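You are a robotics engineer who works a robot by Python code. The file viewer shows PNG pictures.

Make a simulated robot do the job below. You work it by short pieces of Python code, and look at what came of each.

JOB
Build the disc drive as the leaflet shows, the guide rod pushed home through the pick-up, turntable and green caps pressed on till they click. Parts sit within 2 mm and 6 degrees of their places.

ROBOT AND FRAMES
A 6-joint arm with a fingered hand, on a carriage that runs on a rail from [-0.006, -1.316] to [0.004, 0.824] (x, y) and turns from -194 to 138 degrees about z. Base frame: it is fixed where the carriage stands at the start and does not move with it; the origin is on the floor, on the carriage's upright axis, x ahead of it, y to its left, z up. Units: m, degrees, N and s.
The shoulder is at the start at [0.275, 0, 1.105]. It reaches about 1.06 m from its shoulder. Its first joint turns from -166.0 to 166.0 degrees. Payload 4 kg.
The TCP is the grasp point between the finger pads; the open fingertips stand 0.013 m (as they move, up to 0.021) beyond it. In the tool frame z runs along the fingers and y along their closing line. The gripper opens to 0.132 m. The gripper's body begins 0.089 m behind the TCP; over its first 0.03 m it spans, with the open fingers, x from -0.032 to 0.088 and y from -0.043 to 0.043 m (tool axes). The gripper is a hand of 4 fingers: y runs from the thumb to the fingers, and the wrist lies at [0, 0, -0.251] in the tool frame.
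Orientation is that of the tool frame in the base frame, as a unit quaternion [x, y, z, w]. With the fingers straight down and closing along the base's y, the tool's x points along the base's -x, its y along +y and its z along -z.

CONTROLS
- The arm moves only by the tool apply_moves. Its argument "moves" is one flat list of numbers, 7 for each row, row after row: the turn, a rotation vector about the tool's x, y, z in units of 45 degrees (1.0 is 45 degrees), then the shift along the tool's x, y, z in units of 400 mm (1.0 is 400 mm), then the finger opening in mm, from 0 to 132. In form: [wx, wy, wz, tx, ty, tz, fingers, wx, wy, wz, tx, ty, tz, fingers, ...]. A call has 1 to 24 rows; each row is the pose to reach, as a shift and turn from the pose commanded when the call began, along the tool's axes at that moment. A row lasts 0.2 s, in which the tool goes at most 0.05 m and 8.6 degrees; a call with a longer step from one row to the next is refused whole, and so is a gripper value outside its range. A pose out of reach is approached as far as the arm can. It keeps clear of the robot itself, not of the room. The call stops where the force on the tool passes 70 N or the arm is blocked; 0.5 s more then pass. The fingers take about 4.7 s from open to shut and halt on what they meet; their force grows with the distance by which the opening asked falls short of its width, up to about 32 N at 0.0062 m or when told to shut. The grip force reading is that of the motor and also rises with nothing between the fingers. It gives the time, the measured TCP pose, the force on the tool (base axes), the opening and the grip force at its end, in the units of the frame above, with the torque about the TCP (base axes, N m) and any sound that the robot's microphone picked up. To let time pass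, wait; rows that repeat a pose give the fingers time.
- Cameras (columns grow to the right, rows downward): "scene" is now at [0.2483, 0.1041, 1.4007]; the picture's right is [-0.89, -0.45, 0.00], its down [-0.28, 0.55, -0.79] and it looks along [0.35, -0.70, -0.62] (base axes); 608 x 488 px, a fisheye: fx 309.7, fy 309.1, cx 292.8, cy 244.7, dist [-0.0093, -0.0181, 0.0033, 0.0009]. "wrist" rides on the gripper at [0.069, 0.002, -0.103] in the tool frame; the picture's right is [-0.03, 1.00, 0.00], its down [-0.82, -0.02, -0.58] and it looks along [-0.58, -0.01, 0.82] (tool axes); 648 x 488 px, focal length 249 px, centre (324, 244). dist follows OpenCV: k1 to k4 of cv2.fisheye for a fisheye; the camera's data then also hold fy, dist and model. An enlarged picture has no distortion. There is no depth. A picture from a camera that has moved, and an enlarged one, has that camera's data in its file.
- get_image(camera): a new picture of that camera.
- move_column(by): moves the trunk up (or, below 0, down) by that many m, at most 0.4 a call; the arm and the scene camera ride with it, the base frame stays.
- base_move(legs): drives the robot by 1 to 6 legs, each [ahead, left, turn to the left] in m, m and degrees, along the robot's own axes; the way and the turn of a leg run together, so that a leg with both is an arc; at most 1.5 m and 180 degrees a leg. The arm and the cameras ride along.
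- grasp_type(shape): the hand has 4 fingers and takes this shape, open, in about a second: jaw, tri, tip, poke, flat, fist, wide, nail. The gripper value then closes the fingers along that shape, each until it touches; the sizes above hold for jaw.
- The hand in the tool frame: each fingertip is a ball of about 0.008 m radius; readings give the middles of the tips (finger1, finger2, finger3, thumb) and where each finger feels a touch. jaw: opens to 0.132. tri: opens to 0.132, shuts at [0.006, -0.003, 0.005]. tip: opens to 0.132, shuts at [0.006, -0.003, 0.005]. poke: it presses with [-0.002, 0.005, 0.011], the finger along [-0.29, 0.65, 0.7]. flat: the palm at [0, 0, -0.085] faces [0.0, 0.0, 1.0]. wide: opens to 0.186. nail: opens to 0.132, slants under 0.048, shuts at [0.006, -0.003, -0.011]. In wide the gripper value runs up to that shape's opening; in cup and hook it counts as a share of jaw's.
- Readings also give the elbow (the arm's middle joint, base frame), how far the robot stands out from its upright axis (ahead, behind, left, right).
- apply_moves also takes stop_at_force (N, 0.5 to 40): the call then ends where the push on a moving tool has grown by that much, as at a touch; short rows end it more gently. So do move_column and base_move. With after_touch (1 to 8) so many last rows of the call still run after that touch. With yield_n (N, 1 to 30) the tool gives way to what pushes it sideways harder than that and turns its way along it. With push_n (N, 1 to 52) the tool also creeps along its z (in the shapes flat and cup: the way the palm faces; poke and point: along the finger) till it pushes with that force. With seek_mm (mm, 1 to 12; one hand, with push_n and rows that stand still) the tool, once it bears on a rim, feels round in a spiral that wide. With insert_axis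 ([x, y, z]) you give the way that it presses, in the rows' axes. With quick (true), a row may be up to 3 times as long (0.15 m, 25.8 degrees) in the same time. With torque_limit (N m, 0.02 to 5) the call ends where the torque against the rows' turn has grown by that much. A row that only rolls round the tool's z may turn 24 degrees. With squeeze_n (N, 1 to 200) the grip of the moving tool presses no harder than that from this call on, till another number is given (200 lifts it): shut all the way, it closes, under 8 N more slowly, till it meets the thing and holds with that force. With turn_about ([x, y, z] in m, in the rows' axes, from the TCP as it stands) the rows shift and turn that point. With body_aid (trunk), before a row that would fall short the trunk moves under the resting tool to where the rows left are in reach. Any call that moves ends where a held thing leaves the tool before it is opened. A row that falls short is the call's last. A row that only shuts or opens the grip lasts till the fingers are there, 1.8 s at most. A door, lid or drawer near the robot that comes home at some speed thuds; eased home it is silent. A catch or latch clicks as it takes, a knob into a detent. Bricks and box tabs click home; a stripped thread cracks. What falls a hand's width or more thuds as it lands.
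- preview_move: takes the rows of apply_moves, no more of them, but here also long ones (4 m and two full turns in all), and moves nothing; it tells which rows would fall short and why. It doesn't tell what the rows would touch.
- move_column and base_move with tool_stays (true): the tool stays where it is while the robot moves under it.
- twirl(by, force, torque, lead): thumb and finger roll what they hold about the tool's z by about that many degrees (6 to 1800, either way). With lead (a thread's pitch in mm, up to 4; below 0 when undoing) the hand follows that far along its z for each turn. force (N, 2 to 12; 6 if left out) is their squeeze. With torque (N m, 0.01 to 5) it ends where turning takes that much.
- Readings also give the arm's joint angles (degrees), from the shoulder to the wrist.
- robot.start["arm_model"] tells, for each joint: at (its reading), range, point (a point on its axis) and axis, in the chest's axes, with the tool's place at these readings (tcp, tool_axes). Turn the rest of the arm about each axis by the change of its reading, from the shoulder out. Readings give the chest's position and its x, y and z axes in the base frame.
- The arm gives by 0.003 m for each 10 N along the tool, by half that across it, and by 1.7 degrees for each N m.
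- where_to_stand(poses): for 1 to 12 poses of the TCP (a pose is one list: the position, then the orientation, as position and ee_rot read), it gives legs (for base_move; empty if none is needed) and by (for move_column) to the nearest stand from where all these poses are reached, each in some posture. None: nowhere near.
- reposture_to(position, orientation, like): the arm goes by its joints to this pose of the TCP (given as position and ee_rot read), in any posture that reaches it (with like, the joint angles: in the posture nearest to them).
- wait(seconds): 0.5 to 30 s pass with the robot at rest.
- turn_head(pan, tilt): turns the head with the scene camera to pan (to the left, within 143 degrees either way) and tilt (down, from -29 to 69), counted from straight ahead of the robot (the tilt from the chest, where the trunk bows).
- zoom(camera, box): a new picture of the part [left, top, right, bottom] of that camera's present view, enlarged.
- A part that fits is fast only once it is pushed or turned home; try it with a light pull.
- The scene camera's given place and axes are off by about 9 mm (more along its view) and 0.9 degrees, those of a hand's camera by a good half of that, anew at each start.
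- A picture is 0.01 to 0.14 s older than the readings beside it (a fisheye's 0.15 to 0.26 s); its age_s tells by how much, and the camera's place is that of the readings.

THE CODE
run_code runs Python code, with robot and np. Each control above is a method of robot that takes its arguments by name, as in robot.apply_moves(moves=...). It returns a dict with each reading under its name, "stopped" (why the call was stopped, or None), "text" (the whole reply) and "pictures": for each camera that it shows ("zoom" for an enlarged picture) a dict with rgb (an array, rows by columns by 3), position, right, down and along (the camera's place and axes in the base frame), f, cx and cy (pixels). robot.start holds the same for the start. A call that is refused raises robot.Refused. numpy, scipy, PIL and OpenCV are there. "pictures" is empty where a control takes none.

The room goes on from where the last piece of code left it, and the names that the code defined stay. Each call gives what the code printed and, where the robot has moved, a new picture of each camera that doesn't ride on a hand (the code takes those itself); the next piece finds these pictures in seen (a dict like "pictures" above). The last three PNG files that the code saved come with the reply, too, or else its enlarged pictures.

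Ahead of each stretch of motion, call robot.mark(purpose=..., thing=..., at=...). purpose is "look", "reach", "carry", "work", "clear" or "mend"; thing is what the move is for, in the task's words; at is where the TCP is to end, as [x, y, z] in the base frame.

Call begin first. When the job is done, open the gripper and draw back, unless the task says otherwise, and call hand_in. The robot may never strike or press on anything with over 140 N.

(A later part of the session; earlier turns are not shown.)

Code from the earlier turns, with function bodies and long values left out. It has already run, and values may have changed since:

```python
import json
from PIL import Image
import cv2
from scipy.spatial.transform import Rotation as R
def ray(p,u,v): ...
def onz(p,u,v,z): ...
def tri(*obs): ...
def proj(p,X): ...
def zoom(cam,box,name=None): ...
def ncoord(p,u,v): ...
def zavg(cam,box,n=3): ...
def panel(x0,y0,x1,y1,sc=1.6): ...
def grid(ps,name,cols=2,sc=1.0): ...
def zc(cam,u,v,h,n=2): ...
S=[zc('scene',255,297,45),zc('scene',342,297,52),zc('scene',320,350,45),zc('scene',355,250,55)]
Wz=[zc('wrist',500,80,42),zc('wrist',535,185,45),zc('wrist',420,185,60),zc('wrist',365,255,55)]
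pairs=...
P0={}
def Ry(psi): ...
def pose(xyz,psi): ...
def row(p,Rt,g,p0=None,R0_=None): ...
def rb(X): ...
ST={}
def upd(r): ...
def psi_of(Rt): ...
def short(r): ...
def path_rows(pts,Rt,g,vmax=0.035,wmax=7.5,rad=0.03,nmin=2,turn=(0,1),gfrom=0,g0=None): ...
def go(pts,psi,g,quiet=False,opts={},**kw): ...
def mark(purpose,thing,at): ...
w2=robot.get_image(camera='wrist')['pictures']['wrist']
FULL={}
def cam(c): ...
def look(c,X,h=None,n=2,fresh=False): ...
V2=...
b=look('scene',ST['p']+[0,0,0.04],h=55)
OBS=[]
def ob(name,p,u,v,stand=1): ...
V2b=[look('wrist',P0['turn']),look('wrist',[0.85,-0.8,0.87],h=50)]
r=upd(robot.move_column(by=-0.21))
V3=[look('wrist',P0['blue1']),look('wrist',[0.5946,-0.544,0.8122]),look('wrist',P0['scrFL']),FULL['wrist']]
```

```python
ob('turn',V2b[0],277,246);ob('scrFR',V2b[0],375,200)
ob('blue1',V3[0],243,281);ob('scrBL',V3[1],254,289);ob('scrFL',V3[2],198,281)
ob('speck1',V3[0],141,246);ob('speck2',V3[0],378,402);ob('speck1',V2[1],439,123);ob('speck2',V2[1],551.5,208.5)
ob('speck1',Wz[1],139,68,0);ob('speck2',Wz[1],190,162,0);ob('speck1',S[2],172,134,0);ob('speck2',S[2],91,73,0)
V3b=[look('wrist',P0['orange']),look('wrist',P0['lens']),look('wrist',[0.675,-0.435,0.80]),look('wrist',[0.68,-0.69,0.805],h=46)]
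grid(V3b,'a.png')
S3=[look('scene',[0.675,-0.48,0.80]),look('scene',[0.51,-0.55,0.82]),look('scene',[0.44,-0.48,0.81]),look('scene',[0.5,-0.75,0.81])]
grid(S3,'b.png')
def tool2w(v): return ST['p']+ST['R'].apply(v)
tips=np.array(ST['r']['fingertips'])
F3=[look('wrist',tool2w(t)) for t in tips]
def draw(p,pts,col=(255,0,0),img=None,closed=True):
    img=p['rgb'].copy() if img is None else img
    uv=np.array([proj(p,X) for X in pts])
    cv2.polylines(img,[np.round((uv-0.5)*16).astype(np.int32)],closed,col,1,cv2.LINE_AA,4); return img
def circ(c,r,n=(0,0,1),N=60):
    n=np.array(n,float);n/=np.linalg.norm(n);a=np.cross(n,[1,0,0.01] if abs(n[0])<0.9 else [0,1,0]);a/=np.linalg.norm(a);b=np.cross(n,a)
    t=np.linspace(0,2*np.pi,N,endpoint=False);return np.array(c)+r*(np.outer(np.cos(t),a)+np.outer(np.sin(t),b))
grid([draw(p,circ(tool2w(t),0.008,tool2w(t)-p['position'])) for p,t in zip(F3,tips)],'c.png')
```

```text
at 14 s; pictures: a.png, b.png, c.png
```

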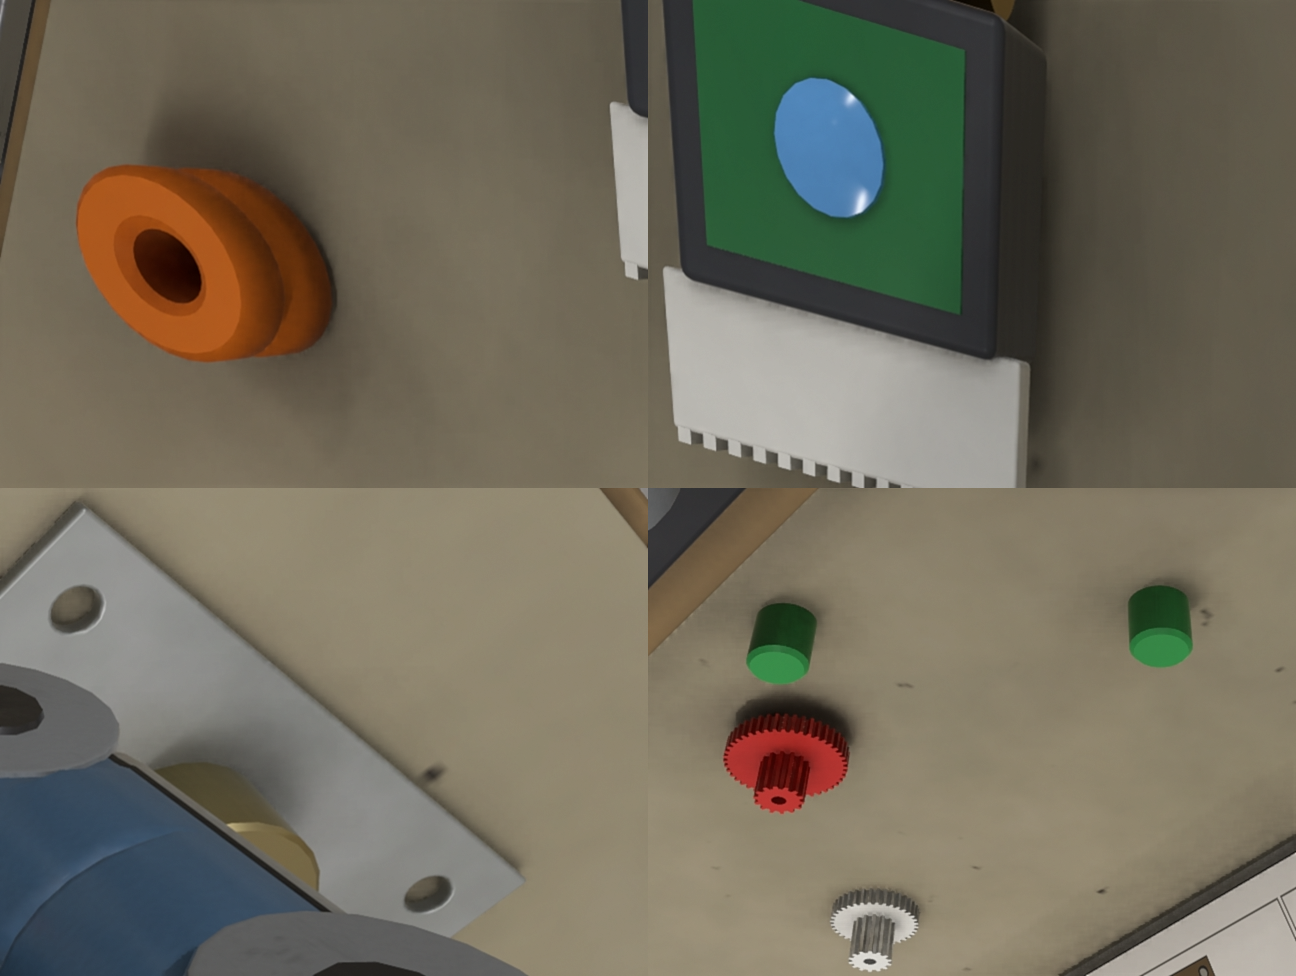

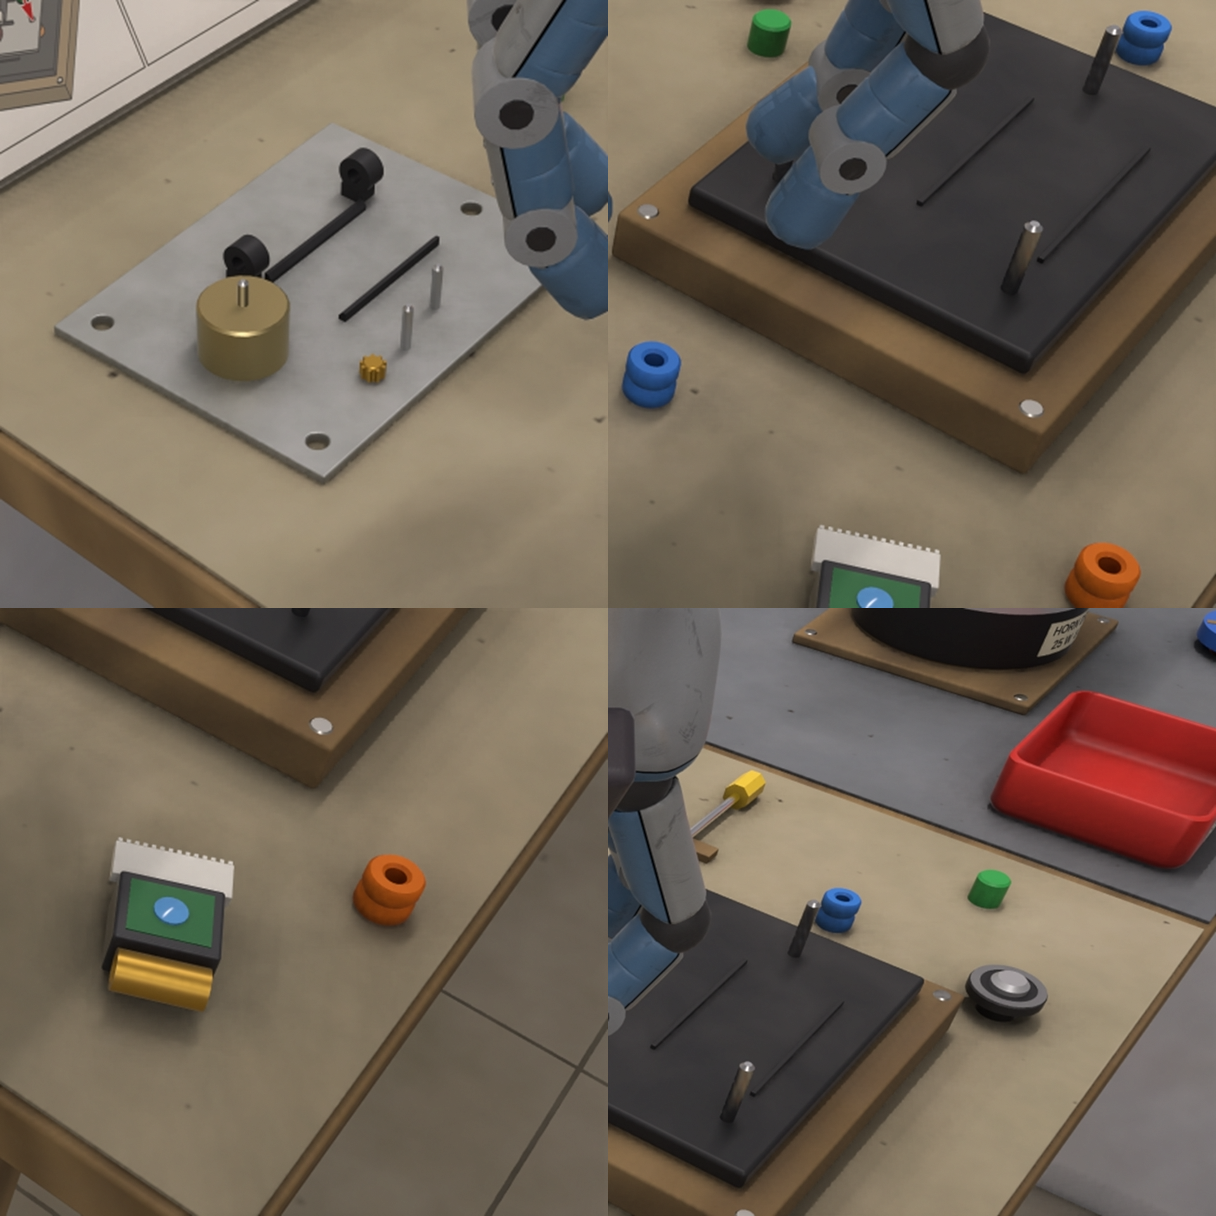

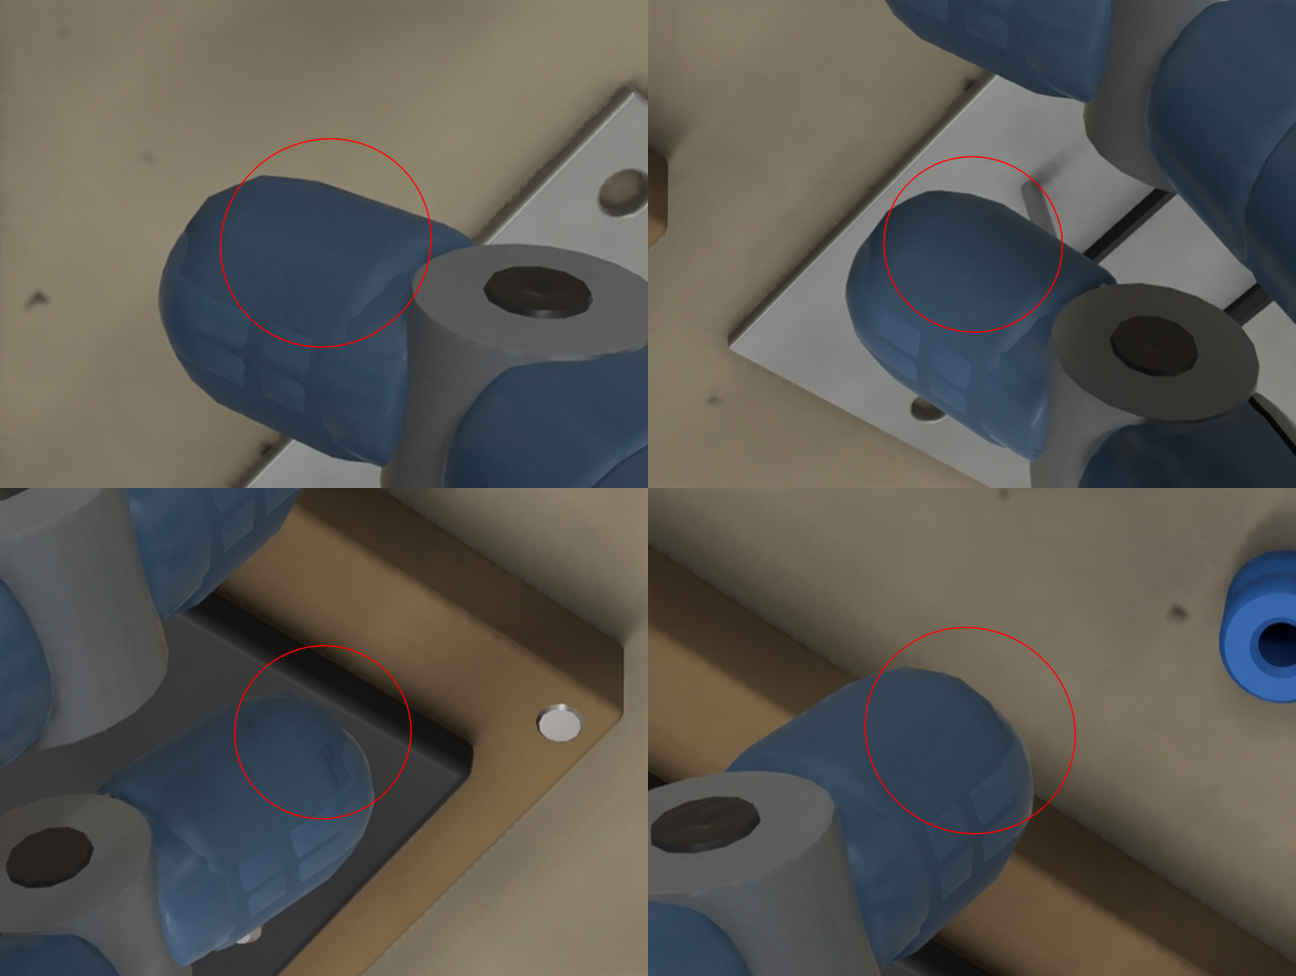

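```python
for k,i,u_,v_ in [('orange',0,160,265),('lens',1,181,148),('holeFL',2,77,121),('holeBL',2,428,406),('speck3',2,433,286),('capB',3,131,178),('capA',3,513,162),('red',3,130.5,312),('white',3,222,473.5),('speck4',3,454,403),('speck5',3,257,197.5)]: ob(k,V3b[i],u_,v_)
ob('speck3',V2[2],491,139);ob('speck4',V2[3],425.5,411);ob('speck5',V2[3],279,191);ob('speck3',S[0],125,376,0)
for k,i,u_,v_ in [('holeBL',0,102,322),('holeFL',0,317,441),('holeR',0,471,208.5),('spindle0',0,243,283),('pinW0',0,408,307),('pinR0',0,437.5,267),('pinion0',0,373,362),('speck3',0,113,374.5),('speck2',0,599,420),
 ('scrBL',1,40,211),('scrFL',1,423.5,408),('postFL',1,426,226),('postR',1,505,30),('blue1',1,46,358),('blue2',1,541,22),('capB',1,163.5,20),('orange',1,501.5,563),('speck1',1,86,391),
 ('lens',2,171,303),('orange',2,397,266),('scrFL',2,321.5,117.5),('capC',3,385,271),('turn',3,401,371),('scrFR',3,334,388),('postR',3,206,295.5),('postFL',3,139,458)]: ob(k,S3[i],u_,v_)
TIPOBS=[(F3[0],270,293,tips[0]),(F3[1],291,288,tips[1]),(F3[2],281,302,tips[2]),(F3[3],274,297,tips[3])]
from scipy.optimize import least_squares
CAL={'wrist':np.zeros(6),'scene':np.zeros(6)}
def axes(p):
    M=np.array([p['right'],p['down'],p['along']],float).T
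    U,_,Vt=np.linalg.svd(M); return U@Vt
def fix(p,cal=None):
    c=(cal or CAL)[p['cam']]; M=axes(p); M2=M@R.from_rotvec(c[:3]).as_matrix()
    q=dict(p); q['position']=np.array(p['position'])+M@c[3:]; q['right'],q['down'],q['along']=M2.T; return q
PT={}
def vkey(p): return (p['cam'],)+tuple(np.round(p['position'],4))
def bundle(verbose=True,sp=0.0003,sr=0.0008):
    from collections import defaultdict
    cnt=defaultdict(set)
    for o in OBS: cnt[o[0]].add(vkey(o[1]))
    O=[o for o in OBS if len(cnt[o[0]])>1]
    names=sorted({o[0] for o in O}); views=sorted({vkey(o[1]) for o in O})
    X0=np.array([PT[n] if n in PT else tri(*[(o[1],o[2],o[3]) for o in O if o[0]==n])[0] for n in names])
    Ms=np.array([axes(o[1]) for o in O]);Ps=np.array([o[1]['position'] for o in O]);fs=np.array([o[1]['f'] for o in O])
    uv=np.array([[o[2]-o[1]['cx'],o[3]-o[1]['cy']] for o in O]);ci=np.array([o[1]['cam']=='scene' for o in O]).astype(int)
    ni=np.array([names.index(o[0]) for o in O]);vi=np.array([views.index(vkey(o[1])) for o in O]);s0_=np.array([o[4]==0 for o in O])
    def res(x,det=False):
        c=x[:12].reshape(2,6);st=x[12:15];X=x[15:15+3*len(names)].reshape(-1,3);V=x[15+3*len(names):].reshape(-1,6)
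        Xo=X[ni].copy(); d=Xo[s0_]-[0,-0.2,0]; Xo[s0_]+=np.c_[st[0]-st[2]*d[:,1],st[1]+st[2]*d[:,0],0*d[:,0]]
        e=c[ci]+V[vi]
        d=np.einsum('nji,nj->ni',Ms,Xo-Ps)-e[:,3:]; d=R.from_rotvec(e[:,:3]).inv().apply(d)
        rr=(fs[:,None]*d[:,:2]/d[:,2:]-uv)
        rt=np.array([proj(fix(p,{'wrist':c[0]}),p['tcp']+p['R'].apply(t))-[u,v] for p,u,v,t in TIPOBS])
        if det: return rr,rt,c,st,X,V
        return np.r_[rr.ravel()/1.2,rt.ravel()/6,(c/([0.012]*3+[0.007]*3)).ravel(),st/[0.003,0.003,0.004],(V/([sr]*3+[sp]*3)).ravel()]
    x0=np.r_[CAL['wrist'],CAL['scene'],np.zeros(3),X0.ravel(),np.zeros(6*len(views))]
    so=least_squares(res,x0,x_scale=1e-3,loss='soft_l1',f_scale=2)
    rr,rt,c,st,X,V=res(so.x,True)
    CAL['wrist'],CAL['scene']=c[0].copy(),c[1].copy()
    sd=np.sqrt(np.diag(np.linalg.inv(so.jac.T@so.jac)))
    for n,x in zip(names,X): PT[n]=x.copy()
    print('rms',np.sqrt((rr**2).mean()),'wrist',c[0],'sd',sd[:6],'\nscene',c[1],'stand',st,'\ntips',rt.ravel().round(1))
    for o,e in zip(O,rr):
        if np.abs(e).max()>3: print('  outlier',o[0],vkey(o[1])[0],o[1].get('t'),e)
    if verbose:
        for i,(n,x) in enumerate(zip(names,X)): print(n,x,sd[15+3*i:18+3*i])
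        for k,v in zip(views,V): print(k[0],np.array(k[1:]),v*1000)
bundle()
```

```text
rms 0.5881445410033771 wrist [-0.0061 -0.0051  0.0071  0.0044 -0.005   0.0009] sd [0.0023 0.0025 0.0033 0.0004 0.0004 0.0011] 
scene [-0.0027  0.0067  0.002   0.002  -0.0035  0.0037] stand [ 0.0013 -0.0009 -0.0002] 
tips [ 6.3  2.3 -5.1  1.2  2.  -9.7 -3.2  3.3]
blue1 [ 0.5495 -0.494   0.8176] [0.0006 0.0007 0.0011]
blue2 [ 0.5158 -0.761   0.8192] [0.0012 0.0011 0.0015]
capA [ 0.681  -0.6161  0.8175] [0.001  0.0011 0.0014]
capB [ 0.6193 -0.6742  0.8163] [0.0009 0.001  0.0013]
capC [ 0.4734 -0.825   0.8167] [0.0014 0.0013 0.0017]
holeBL [ 0.7053 -0.4373  0.8065] [0.0008 0.001  0.0012]
holeFL [ 0.6276 -0.4412  0.8065] [0.0007 0.0008 0.0011]
holeR [ 0.6599 -0.5502  0.8072] [0.0009 0.001  0.0014]
lens [ 0.4555 -0.4528  0.8207] [0.0006 0.0007 0.0011]
orange [ 0.4167 -0.5087  0.8176] [0.0006 0.0008 0.0011]
pinR0 [ 0.6393 -0.5062  0.8213] [0.0007 0.0008 0.0012]
pinW0 [ 0.6343 -0.4867  0.8215] [0.0007 0.0008 0.0011]
pinion0 [ 0.6337 -0.4716  0.8111] [0.0007 0.0008 0.0012]
postBL [ 0.5612 -0.5786  0.8517] [0.0008 0.0013 0.0024]
postFL [ 0.4828 -0.5768  0.854 ] [0.0006 0.0007 0.0011]
postR [ 0.5087 -0.6871  0.8546] [0.0009 0.0009 0.0013]
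red [ 0.6432 -0.7116  0.8228] [0.001  0.001  0.0013]
scrBL [ 0.5868 -0.5447  0.8223] [0.0007 0.0009 0.0013]
scrBR [ 0.5855 -0.7141  0.8233] [0.0011 0.001  0.0015]
scrFL [ 0.4572 -0.5437  0.8222] [0.0006 0.0008 0.0011]
scrFR [ 0.4558 -0.7128  0.8232] [0.001  0.001  0.0014]
speck1 [ 0.5392 -0.5035  0.8038] [0.0006 0.0007 0.0011]
speck2 [ 0.578  -0.5019  0.8038] [0.0006 0.0007 0.0011]
speck3 [ 0.6896 -0.4257  0.8036] [0.0009 0.0009 0.0012]
speck4 [ 0.754  -0.7264  0.8045] [0.0014 0.0016 0.0017]
speck5 [ 0.6548 -0.6788  0.8045] [0.0011 0.0013 0.0016]
spindle0 [ 0.6674 -0.455   0.8309] [0.0007 0.0009 0.0011]
turn [ 0.4393 -0.7466  0.8207] [0.0011 0.001  0.0014]
white [ 0.7093 -0.7744  0.8191] [0.0013 0.0013 0.0015]
scene [ 0.3385 -0.2521  1.388 ] [ 0.5269 -0.1326  0.2287 -0.0247 -0.0658 -0.1034]
scene [ 0.3744 -0.1282  1.179 ] [-0.5407  0.1616 -0.2198  0.0283  0.0595  0.1103]
wrist [ 0.2749 -0.6433  1.2064] [-0.0901  0.1767  0.0157 -0.0288  0.0306 -0.0344]
wrist [ 0.5102 -0.4365  0.9943] [ 0.112   0.4494 -0.0568  0.1861  0.0008 -0.1575]
wrist [ 0.5104 -0.4338  1.2034] [-0.0825 -0.6856  0.0137 -0.1518 -0.0429  0.1866]
at 14 s; pictures: none, as the robot has not moved
```

```python
PIN=np.array([0.018,0.0,0.005])
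def tcp_for(X,psi,off=None):
    Rt=Ry(psi) if np.isscalar(psi) else psi
    return np.array(X,float)-Rt.apply(PIN if off is None else off)
def w2tool(X): return ST['R'].inv().apply(np.array(X)-ST['p'])
def cam(c):
    r=robot.get_image(camera=c); p=r['pictures'][c]; p['cam']=c;p['t']=ST['r']['time_s']; FULL[c]=fix(p); FULL[c+'_raw']=p; return FULL[c]
def cross(p,X,img=None,s=0.001,col=(255,255,0)):
    X=np.array(X);img=draw(p,[X-[s,0,0],X+[s,0,0]],col,img,False);return draw(p,[X-[0,s,0],X+[0,s,0]],col,img,False)
def ov(p,items):
    q=fix(p);img=p['rgb'].copy()
    for X,rs in items:
        img=cross(q,X,img,0.0006)
        for r_ in rs: img=draw(q,circ(X,r_),(255,0,0),img)
    return img
ZT=0.8038
g=tcp_for([*PT['blue1'][:2],ZT+0.0095],0)
mark('reach','blue damper',g)
r=go([g+[0,0,0.022]],0,24)
cam('wrist');cam('scene')
V4=[look('wrist',PT['blue1']),look('wrist',PT['pinion0']+[0.01,0,0]),FULL['wrist_raw'],look('scene',PT['blue1']+[0,0,0.015])]
grid([ov(V4[0],[(PT['blue1'],[0.0038,0.0075]),(PT['speck1'],[])]),ov(V4[1],[(PT[k],[]) for k in('pinion0','pinW0','pinR0','holeFL','spindle0')]),V4[2],ov(V4[3],[(PT['blue1'],[0.0075])]+[(tool2w(t),[]) for t in r['fingertips']])],'a.png')
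```

```text
time_s: 15.7 | position: [0.5699, -0.4943, 0.8391] | ee_rot: [0.002, 1.0, 0.002, 0.0] | force: [-0.3, -0.2, 0.2] | wrist_torque: [0.01, -0.01, -0.01] | opening: 0.0245 | gripper_force: 0.2 | fingertips: [[0.0177, 0.0203, 0.005], [-0.0181, 0.0199, 0.0052], [-0.0181, -0.0196, 0.005], [0.0185, -0.0207, 0.0045]] | joint angles: [-2.6, 7.3, 0.0, 124.4, 0.2, 48.3, -126.8] | joints allow a turn about the tool's z of: [300.0, -40.0] | chest position: [0.248, -0.2537, 0.8949] | stopped: None
at 16 s; pictures: scene, a.png
```

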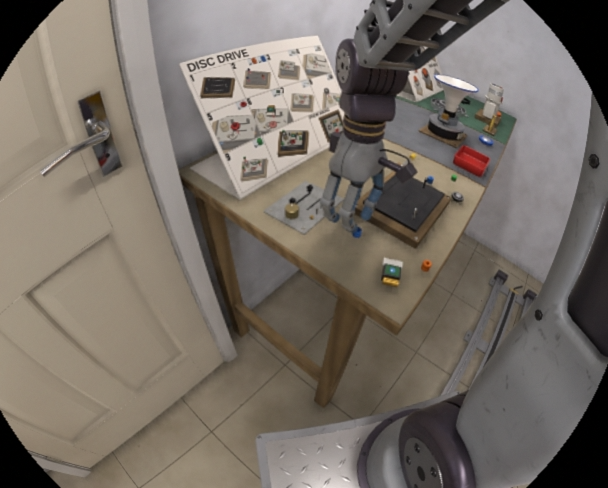

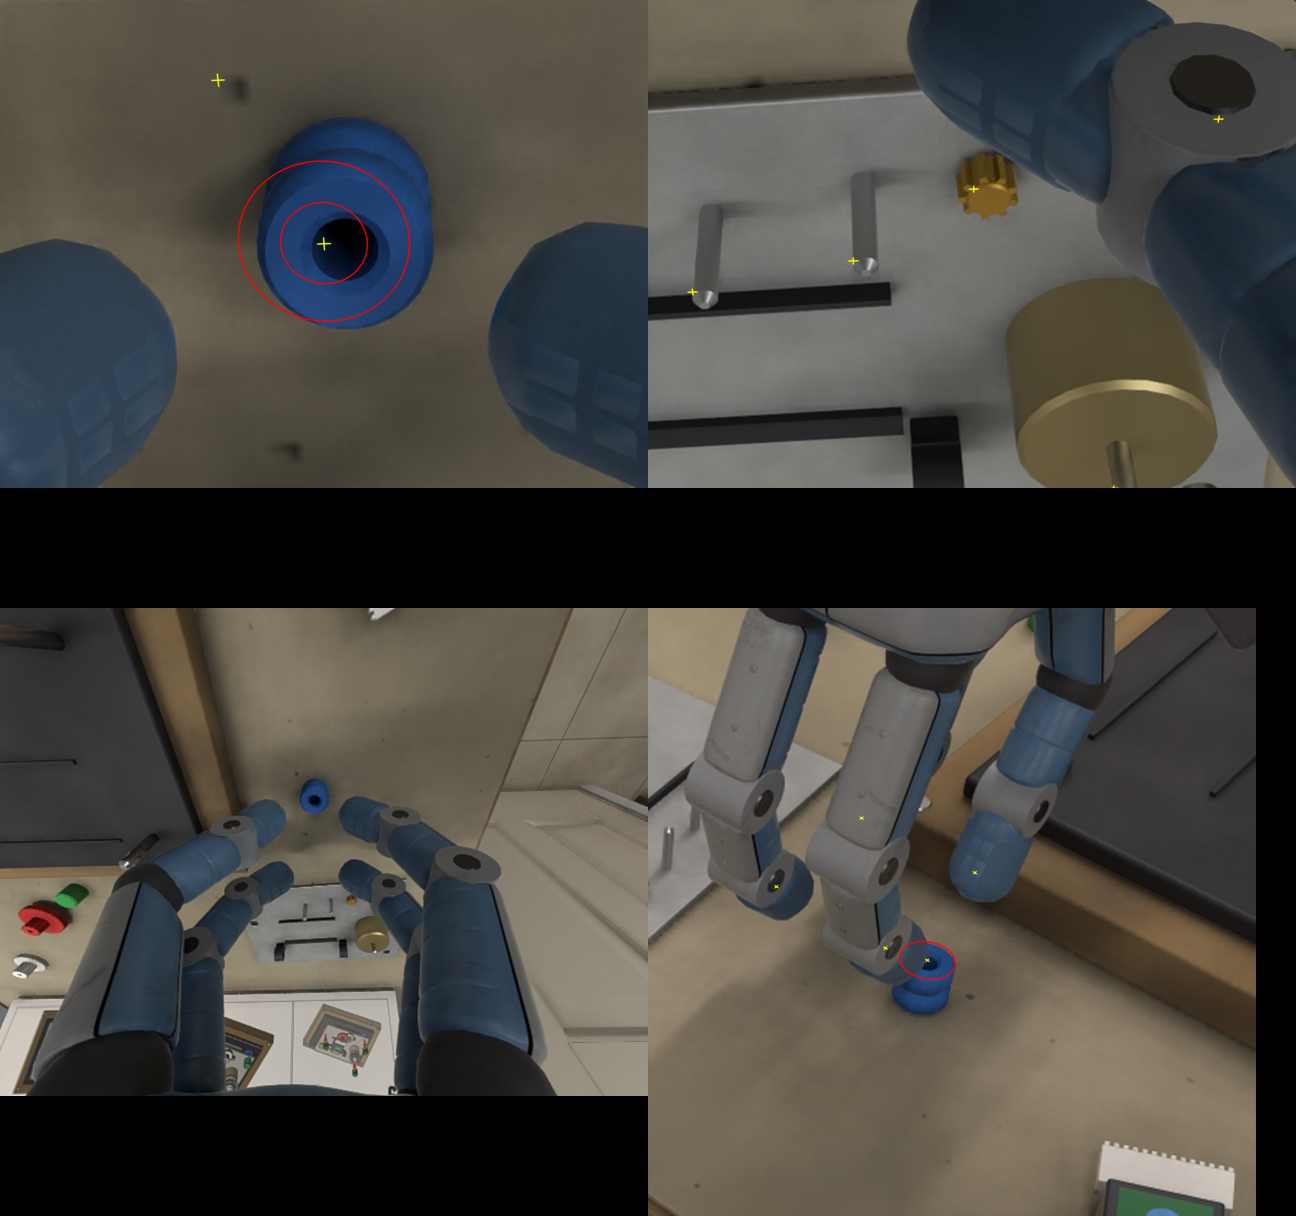

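```python
ob('blue1',V4[0],345,253);ob('speck1',V4[0],239,90);ob('speck2',V4[0],293,450)
ob('pinR0',V4[1],57,304);ob('pinW0',V4[1],217.5,271);ob('pinion0',V4[1],341,197)
tips=np.array(ST['r']['fingertips'])
V4b=[look('wrist',PT['postBL']),look('wrist',[0.665,-0.71,0.815],h=52),look('wrist',tool2w(PIN),h=52),look('wrist',tool2w([-0.018,0,0.005]),h=52)]
def tipov(p):
    q=fix(p);img=p['rgb'].copy()
    for t in p['tips']:
        X=p['tcp']+p['R'].apply(t); img=draw(q,circ(X,0.0083,X-q['position']),(255,0,0),img)
    return img
grid([ov(V4b[0],[(PT['postBL'],[])]),ov(V4b[1],[(PT[k],[]) for k in('red','white','capB')]),tipov(V4b[2]),tipov(V4b[3])],'a.png')
for p in (V2[0],V3[0],V4[0],V4b[0]):
    print(p['R'].inv().apply(p['position']-p['tcp']), (p['R'].inv()*R.from_matrix(axes(p))).as_rotvec(degrees=True),p['age_s'])
```

```text
[ 0.0687  0.0029 -0.1032] [-27.3247 -27.9693  88.2553] 0.038
[ 0.0686  0.0027 -0.1027] [-27.2823 -27.9621  88.3037] 0.03
[ 0.0707  0.0044 -0.1047] [-27.3575 -28.119   88.2847] 0.035
[ 0.0707  0.0044 -0.1047] [-27.3575 -28.119   88.2847] 0.035
at 16 s; pictures: a.png
```

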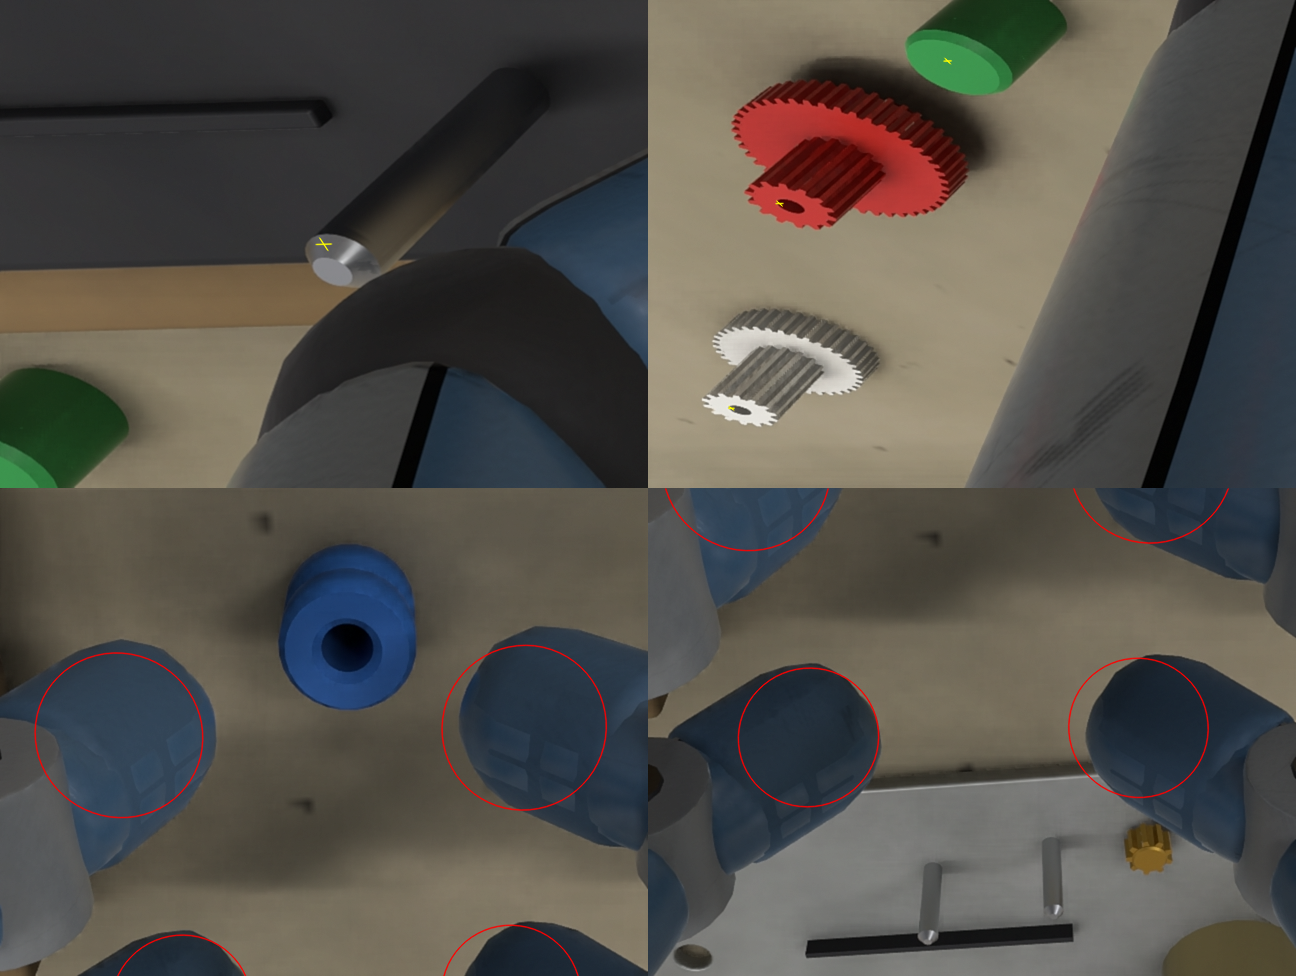

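```python
import time
rng=np.random.default_rng(0)
def cmdpose(n=14):
    D=[]
    for i in range(n):
        w=np.r_[rng.uniform(-18,18,2),rng.uniform(-35,35)]; t=np.r_[rng.uniform(-0.03,0.03,2),rng.uniform(-0.1,0.02)]
        tx=robot.preview_move(moves=[float(v) for v in (*(w/45),*(t/0.4),30)])['text']
        D.append((R.from_rotvec(w,degrees=True),t,np.array(json.loads(tx.split('(base frame):')[1].split('\n')[0]))))
    t0=np.array(ST['r']['fingertips'])
    def res(x):
        Rc=ST['R']*R.from_rotvec(x[3:6]);T=x[6:].reshape(4,3)
        return np.r_[np.concatenate([(x[:3]+Rc.apply(t+w.apply(T))-Y).ravel() for w,t,Y in D]),(T-t0).ravel()]
    so=least_squares(res,np.r_[ST['p'],0,0,0,t0.ravel()],x_scale=1e-3)
    return so.x[:3],ST['R']*R.from_rotvec(so.x[3:6]),so.x[6:].reshape(4,3),np.sqrt((so.fun**2).mean())
for i in range(3):
    t=time.time();p_,R_,T_,e=cmdpose();print(p_,R_.as_quat(),T_.ravel(),e,time.time()-t)
```

```text
[ 0.568  -0.4935  0.8387] [0.0011 1.     0.0013 0.0014] [ 0.0181  0.02    0.0047 -0.0182  0.02    0.0049 -0.018  -0.02    0.0049  0.018  -0.02    0.0049] 0.00027957580015822316 1.613654613494873
[ 0.5681 -0.4936  0.8386] [0.0024 1.     0.001  0.002 ] [ 0.0181  0.0201  0.0048 -0.0179  0.0201  0.0049 -0.0179 -0.0198  0.0049  0.018  -0.02    0.0048] 0.0002707383207367024 1.6705150604248047
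[ 0.5681 -0.4934  0.8388] [0.0014 1.     0.0024 0.0006] [ 0.0179  0.0201  0.0051 -0.0181  0.0199  0.005  -0.0181 -0.0201  0.0051  0.0181 -0.0199  0.0049] 0.0002800773193707201 1.7621269226074219
at 16 s; pictures: scene
```

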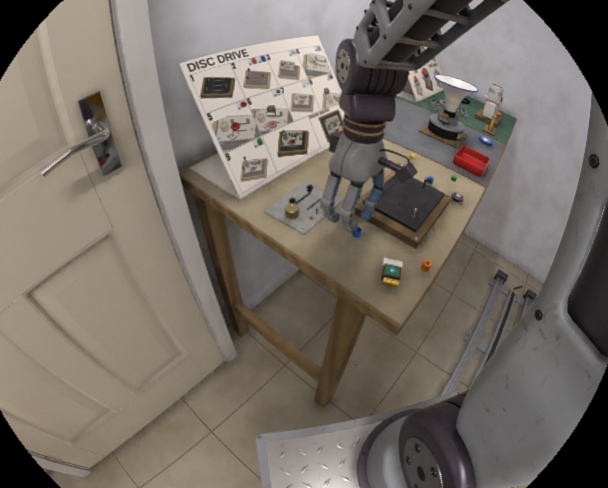

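```python
MP=np.array([0.069,0.002,-0.103]); MR=R.from_rotvec([-27.32,-28.02,88.28],degrees=True)
def setpose(p,tp,tR,sig):
    p['tcp']=np.array(tp);p['R']=tR;p['position']=p['tcp']+tR.apply(MP);p['right'],p['down'],p['along']=(tR*MR).as_matrix().T;p['sig']=sig;return p
def sync(n=40):
    p_,R_,T_,e=cmdpose(n); ST['p'],ST['R'],ST['tips']=p_,R_,T_; return p_
sync(80)
for p in Wz: p['tcp']=np.array([0.3259,-0.6901,1.1034]);p['R']=R.from_quat([0.338,0.941,-0.001,-0.001])
for p in Wz+V2+V2b+V3[:3]+V3b+F3:
    Rm=R.concatenate([p['R'],R.from_matrix(axes(p))*MR.inv()]).mean()
    setpose(p,(p['tcp']+p['position']-Rm.apply(MP))/2,Rm,2)
for p in V4[:2]+V4b: setpose(p,ST['p'],ST['R'],1); p['tips']=ST['tips']
SC={k:S3[0][k] for k in('position','right','down','along')}
def tag(q,c):
    q['cam']=c;q['t']=ST['r']['time_s'];q['tips']=ST['tips'].copy()
    if c=='wrist': setpose(q,ST['p'].copy(),ST['R'],1)
    else:
        q['tcp']=ST['p'].copy();q['R']=ST['R']
        if np.linalg.norm(q['position']-SC['position'])<0.004 and q['along']@SC['along']>0.9995: q.update(SC)
        else: print('scene camera moved',q['position'],q['along'])
    return q
def cam(c):
    p=tag(robot.get_image(camera=c)['pictures'][c],c); FULL[c+'_raw']=p; FULL[c]=fix(p); return FULL[c]
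def look(c,X,h=None,n=2):
    if FULL[c]['t']!=ST['r']['time_s']: cam(c)
    u,v=proj(FULL[c],X)
    if c=='wrist':
        h=h or 40.6; hw=h*648/488
        u=np.clip(u,hw,648-hw);v=np.clip(v,h,488-h)
        q=zavg(c,[u-hw,v-h,u+hw,v+h],n)
    else:
        h=h or 45
        q=zavg(c,[u-h,v-h,u+h,v+h],n)
    return tag(q,c)
ob('postBL',V4b[0],332,272);ob('capB',V4b[1],308,65);ob('red',V4b[1],143,206);ob('white',V4b[1],91.5,409.5);ob('speck4',V4b[1],362,361)
T3=np.array([[0.018,0.028,0.005],[-0.018,0.028,0.005],[-0.018,-0.028,0.005],[0.018,-0.028,0.005]]);T4=T3*[1,20/28,1]
TIPOBS=[(F3[0],270,293,T3[0]),(F3[1],291,288,T3[1]),(F3[2],281,302,T3[2]),(F3[3],274,297,T3[3]),(V4b[2],547,230,T4[0]),(V4b[2],129,244,T4[3]),(V4b[3],160,252,T4[2]),(V4b[3],511,243,T4[1])]
VERR={}
def fix(p,cal=None):
    c=(cal or CAL)[p['cam']]+(VERR.get(vkey(p),0) if cal is None else 0); M=axes(p); M2=M@R.from_rotvec(c[:3]).as_matrix()
    q=dict(p); q['position']=np.array(p['position'])+M@c[3:]; q['right'],q['down'],q['along']=M2.T; return q
def bundle(show=None,sp=0.0005,sr=0.0015,nv=3):
    from collections import defaultdict
    from scipy.sparse import lil_matrix
    cnt=defaultdict(set)
    for o in OBS: cnt[o[0]].add(vkey(o[1]))
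    O=[o for o in OBS if len(cnt[o[0]])>1]
    names=sorted({o[0] for o in O}); views=list(dict.fromkeys(vkey(o[1]) for o in O))
    vp={vkey(o[1]):o[1] for o in O}; sg=np.array([vp[v].get('sig',2.5) for v in views])[:,None]
    X0=np.array([PT[n] if n in PT else tri(*[(fix(o[1]),o[2],o[3]) for o in O if o[0]==n])[0] for n in names])
    Ms=np.array([axes(o[1]) for o in O]);Ps=np.array([o[1]['position'] for o in O]);fs=np.array([o[1]['f'] for o in O])
    uv=np.array([[o[2]-o[1]['cx'],o[3]-o[1]['cy']] for o in O]);ci=np.array([o[1]['cam']=='scene' for o in O]).astype(int)
    ni=np.array([names.index(o[0]) for o in O]);vi=np.array([views.index(vkey(o[1])) for o in O]);s0_=np.array([o[4]==0 for o in O])
    Tt=MR.inv().apply(np.array([t[3] for t in TIPOBS])-MP);Tuv=np.array([[u-p['cx'],v-p['cy']] for p,u,v,t in TIPOBS]);Tf=np.array([t[0]['f'] for t in TIPOBS])[:,None]
    def res(x,det=False):
        c=x[:12].reshape(2,6);st=x[12:15];X=x[15:15+3*len(names)].reshape(-1,3);V=x[15+3*len(names):].reshape(-1,6)
        Xo=X[ni].copy(); d=Xo[s0_]-[0,-0.2,0]; Xo[s0_]+=np.c_[st[0]-st[2]*d[:,1],st[1]+st[2]*d[:,0],0*d[:,0]]
        e=c[ci]+V[vi]
        d=np.einsum('nji,nj->ni',Ms,Xo-Ps)-e[:,3:]; d=R.from_rotvec(e[:,:3]).inv().apply(d)
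        rr=(fs[:,None]*d[:,:2]/d[:,2:]-uv)
        d=R.from_rotvec(c[0,:3]).inv().apply(Tt-c[0,3:]); rt=Tf*d[:,:2]/d[:,2:]-Tuv
        if det: return rr,rt,c,st,X,V
        return np.r_[rr.ravel()/1.0,rt.ravel()/4,(c/([0.012]*3+[0.007]*3)).ravel(),st/[0.003,0.003,0.004],(V/sg/([sr]*3+[sp]*3)).ravel()]
    x0=np.r_[CAL['wrist'],CAL['scene'],np.zeros(3),X0.ravel(),np.concatenate([VERR.get(v,np.zeros(6)) for v in views])]
    so=least_squares(res,x0,x_scale=1e-3,loss='soft_l1',f_scale=2.5)
    rr,rt,c,st,X,V=res(so.x,True)
    CAL['wrist'],CAL['scene']=c[0].copy(),c[1].copy()
    for n,x in zip(names,X): PT[n]=x.copy()
    for k,v in zip(views,V): VERR[k]=v.copy()
    print('rms %.2f'%np.sqrt((rr**2).mean()),'wrist',c[0],'tips rms %.1f'%np.sqrt((rt**2).mean()))
    for o,e in zip(O,rr):
        if np.abs(e).max()>3: print('  outlier',o[0],vkey(o[1])[0],o[1].get('t'),e)
    for n in (names if show=='all' else show or []): print(n,PT[n])
    for k in views[-nv:]:
        p=vp[k]
        if k[0]=='wrist': tp,tR=truepose(p); print('view',p.get('t'),'tcp true-cmd mm',(tp-p['tcp'])*1000,'deg',(tR*p['R'].inv()).as_rotvec(degrees=True))
def mount():
    c=CAL['wrist']; return MP+MR.apply(c[3:]), MR*R.from_rotvec(c[:3])
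def truepose(p):
    q=fix(p);mp,mr=mount();tR=R.from_matrix(axes(q))*mr.inv();return q['position']-tR.apply(mp),tR
def toolcam(p):
    q=dict(p);mp,mr=mount();q['position']=mp;q['right'],q['down'],q['along']=mr.as_matrix().T;return q
bundle('all',nv=6)
tp,tR=truepose(V4[0]); print('blue1 in tool',tR.inv().apply(PT['blue1']-tp), mount()[0])
```

```text
rms 8.45 wrist [-0.0043 -0.0023  0.0053  0.0048 -0.005   0.0027] tips rms 2.6
  outlier speck4 wrist 13.5 [-104.7679   -4.2582]
  outlier speck4 wrist 10.5 [-82.7312   4.1157]
  outlier speck4 wrist 15.7 [ 4.625  17.5023]
blue1 [ 0.5507 -0.4934  0.8147]
blue2 [ 0.5178 -0.7616  0.8154]
capA [ 0.6835 -0.6161  0.8133]
capB [ 0.6214 -0.674   0.8126]
capC [ 0.4754 -0.826   0.8127]
holeBL [ 0.7068 -0.436   0.8037]
holeFL [ 0.6289 -0.4401  0.8038]
holeR [ 0.6618 -0.5496  0.8039]
lens [ 0.4563 -0.4524  0.8183]
orange [ 0.4175 -0.5085  0.8151]
pinR0 [ 0.6408 -0.5055  0.8187]
pinW0 [ 0.6358 -0.486   0.8186]
pinion0 [ 0.6351 -0.4706  0.8083]
postBL [ 0.5622 -0.577   0.8514]
postFL [ 0.4841 -0.5767  0.8512]
postR [ 0.5105 -0.6875  0.8513]
red [ 0.6459 -0.7117  0.8186]
scrBL [ 0.5883 -0.5441  0.8193]
scrBR [ 0.5876 -0.7142  0.8198]
scrFL [ 0.4583 -0.5435  0.8195]
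scrFR [ 0.4574 -0.7133  0.8198]
speck1 [ 0.5405 -0.5029  0.801 ]
speck2 [ 0.5792 -0.501   0.8009]
speck3 [ 0.6911 -0.4244  0.8008]
speck4 [ 0.738  -0.7515  0.7946]
speck5 [ 0.6575 -0.6794  0.7998]
spindle0 [ 0.6689 -0.454   0.8281]
turn [ 0.4409 -0.7473  0.8171]
white [ 0.7125 -0.7747  0.8145]
view None tcp true-cmd mm [0.2524 0.0381 0.149 ] deg [ 0.0703 -0.0515 -0.0347]
view 10.5 tcp true-cmd mm [ 0.1435  0.6035 -0.2295] deg [-0.0319 -0.0105 -0.0086]
view 13.5 tcp true-cmd mm [ 0.6765  1.0958 -0.6474] deg [ 0.2115  0.1383 -0.0038]
view 15.7 tcp true-cmd mm [-0.2397 -0.323   0.1589] deg [-0.0266 -0.0358  0.018 ]
blue1 in tool [0.0172 0.0003 0.0242] [ 0.0714  0.0069 -0.0979]
at 16 s; pictures: scene
```

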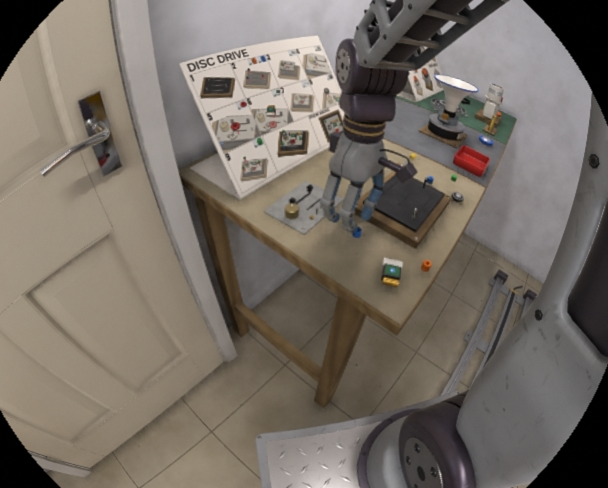

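```python
OBS=[o for o in OBS if not(o[0]=='speck4' and o[1] is V4b[1])]
bundle(['blue1','speck1','postBL','postFL','postR'],nv=1)
tp,tR=truepose(V4[0]); X=tool2w(tR.inv().apply(PT['blue1']-tp)); print(X)
def short(r):
    skip=('elbow','trunk travel','robot x','stands out','chest axes','head pan','shape','joints allow','ee_rot','fingertips','chest pos','joint angles')
    print(' | '.join(l for l in r['text'].split('\n') if not l.startswith(skip)), '| stopped:',r['stopped'])
def run(rows,quiet=False,**opts):
    r=upd(robot.apply_moves(moves=rows,**opts)); sync()
    if not quiet:
        short(r); print('   cmd',ST['p'],'psi %.2f'%psi_of(ST['R']),'zaxis',ST['R'].apply([0,0,1])[:2],'tips',(ST['tips']*1000).round(1).tolist())
    if abs(r['chest position'][2]-0.8949)>0.003: print('   chest',r['chest position'])
    return r
def go(pts,psi,g,quiet=False,opts={},**kw):
    Rt=Ry(psi) if np.isscalar(psi) else psi
    return run(path_rows(pts,Rt,g,**kw),quiet,**opts)
def rows_to(ps,Rt,g):
    Rt=Ry(Rt) if np.isscalar(Rt) else Rt
    gs=[g]*len(ps) if np.isscalar(g) else g
    return sum([row(p,Rt,g_,ST['p'],ST['R']) for p,g_ in zip(ps,gs)],[])
g=tcp_for([*X[:2],0.81],0)
zs=[0.835,0.829,0.823,0.819]+list(np.arange(0.8175,0.8105,-0.0006))
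r=run(rows_to([[g[0],g[1],z] for z in zs],0,24),stop_at_force=2.5)
```

```text
rms 0.61 wrist [-0.0025 -0.0022  0.0059  0.0048 -0.0047  0.0027] tips rms 2.6
blue1 [ 0.5507 -0.4934  0.8146]
speck1 [ 0.5405 -0.5028  0.8009]
postBL [ 0.5623 -0.577   0.8514]
postFL [ 0.4842 -0.5769  0.8508]
postR [ 0.5105 -0.6877  0.8509]
view 15.7 tcp true-cmd mm [-0.2476 -0.2624  0.1811] deg [-0.0395 -0.0092 -0.0203]
[ 0.551  -0.4931  0.8145]
time_s: 18.1 | position: [0.5703, -0.4921, 0.8162] | force: [-0.6, -0.2, 0.8] | wrist_torque: [0.0, 0.02, -0.02] | opening: 0.0245 | gripper_force: 0.1 | touch: [-, -, [-0.0176, -0.0191, 0.0143], -] | stopped in row 9: the force on the tool changed by as much as was asked; the commanded pose now lies on the row's line, as far along as the tool got | stopped: stopped in row 9: the force on the tool changed by as much as was asked; the commanded pose now lies on the row's line, as far along as the tool got
   cmd [ 0.5689 -0.4929  0.8168] psi 0.06 zaxis [-0.0013  0.0004] tips [[18.0, 20.0, 5.1], [-18.1, 19.9, 5.0], [-17.9, -20.1, 5.0], [18.0, -20.0, 5.0]]
at 18 s; pictures: scene
```

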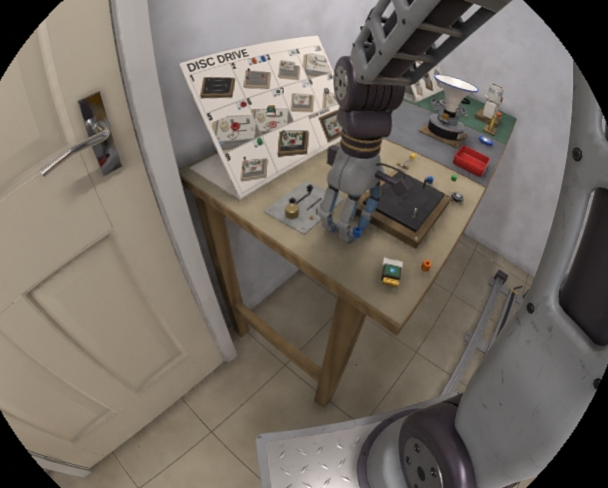

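```python
V5=[look('wrist',PT['blue1'],h=46)]
p=ST['p']+[0,0,0.0005]
r=run(rows_to([p]*4,ST['R'],0),squeeze_n=7)
V5+=[look('wrist',PT['blue1'],h=46),FULL['wrist_raw'],look('scene',PT['blue1']+[0,0,0.01])]
grid([ov(V5[0],[(PT['blue1'],[0.0038,0.0075]),(PT['speck1'],[]),(PT['speck2'],[])]),ov(V5[1],[(PT['blue1'],[0.0038,0.0075])]),V5[2],V5[3]['rgb'][60:548]],'a.png')
```

```text
time_s: 20.1 | position: [0.5707, -0.4924, 0.8163] | force: [0.0, -0.2, -0.2] | mean force: [0.49, 0.05, -0.07] | wrist_torque: [-0.05, -0.02, 0.02] | opening: 0.0062 | gripper_force: 6.9 | touch: [[0.0199, 0.0078, 0.0063], -, -, [0.0185, -0.0071, 0.0054]] | stopped: None
   cmd [ 0.5688 -0.493   0.8174] psi 0.02 zaxis [-0.001  -0.0003] tips [[17.9, 13.1, 5.2], [-18.1, 6.0, 4.2], [-18.1, -6.0, 4.1], [17.8, -13.0, 5.1]]
at 20 s; pictures: scene, a.png
```

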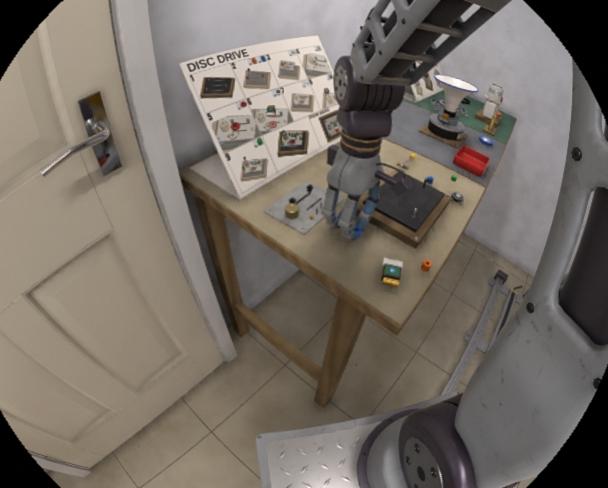

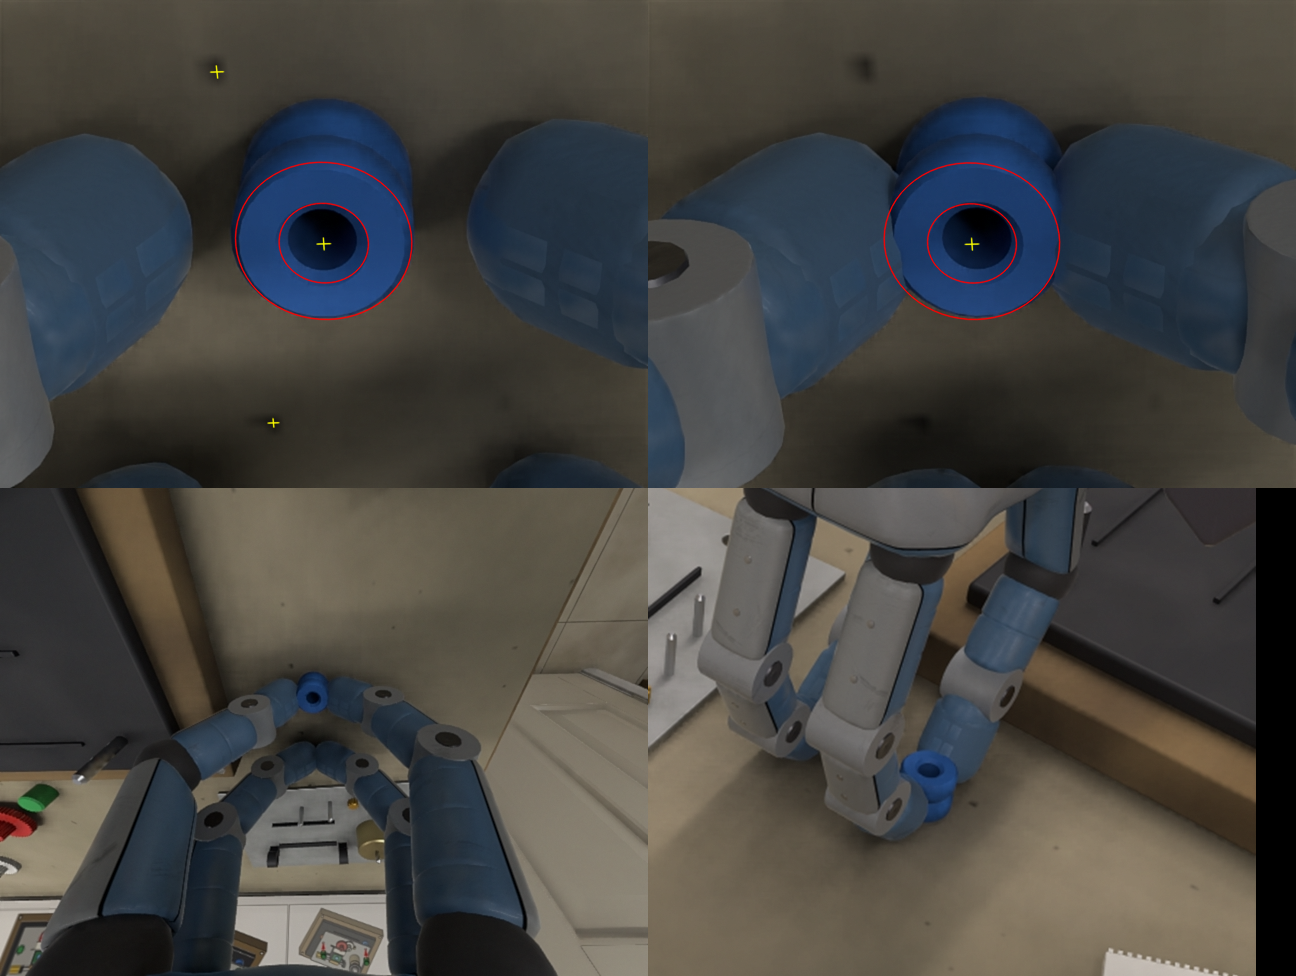

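```python
ob('blue1',V5[0],322.5,244);ob('speck1',V5[0],215,69);ob('speck2',V5[0],273,422)
V5b=[look('wrist',PT['postBL']),look('wrist',PT['pinW0'])]
g=tcp_for([*PT['postBL'][:2],0.888],-40)
mark('carry','blue damper',tcp_for([*PT['postBL'][:2],0.838],-40))
r=go([[*ST['p'][:2],0.893],g],-40,0,turn=(0.3,1),rad=0.04,vmax=0.03)
V6=[look('wrist',tool2w([0.018,0,0.018]),h=44),look('wrist',PT['scrBR']),look('wrist',PT['scrFL']),look('scene',PT['postBL']+[0,0,0.015])]
def allov(p):
    q=fix(p);img=p['rgb'].copy()
    for k,X in PT.items():
        if k in GONE: continue
        u,v=proj(q,X)
        if 0<u<img.shape[1] and 0<v<img.shape[0] and (X-q['position'])@q['along']>0:
            img=cross(q,X,img,0.0005); cv2.putText(img,k,(int(u)+14,int(v)-14),0,0.4,(255,255,255))
    return img
GONE={'blue1'}
grid([allov(p) for p in V5b+V6[:3]]+[allov(V6[3])[:488]],'a.png')
```

```text
time_s: 22.5 | position: [0.5767, -0.5904, 0.8926] | force: [0.2, 0.3, 0.0] | wrist_torque: [0.0, 0.0, 0.02] | opening: 0.0062 | gripper_force: 6.7 | touch: [[0.019, 0.0071, 0.0053], -, -, [0.0181, -0.0069, 0.004]] | stopped: None
   cmd [ 0.5761 -0.5886  0.8929] psi -39.97 zaxis [ 0.     -0.0008] tips [[18.0, 13.1, 5.1], [-18.0, 6.0, 4.0], [-18.1, -5.9, 4.0], [18.0, -13.0, 5.0]]
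at 23 s; pictures: scene, a.png
```

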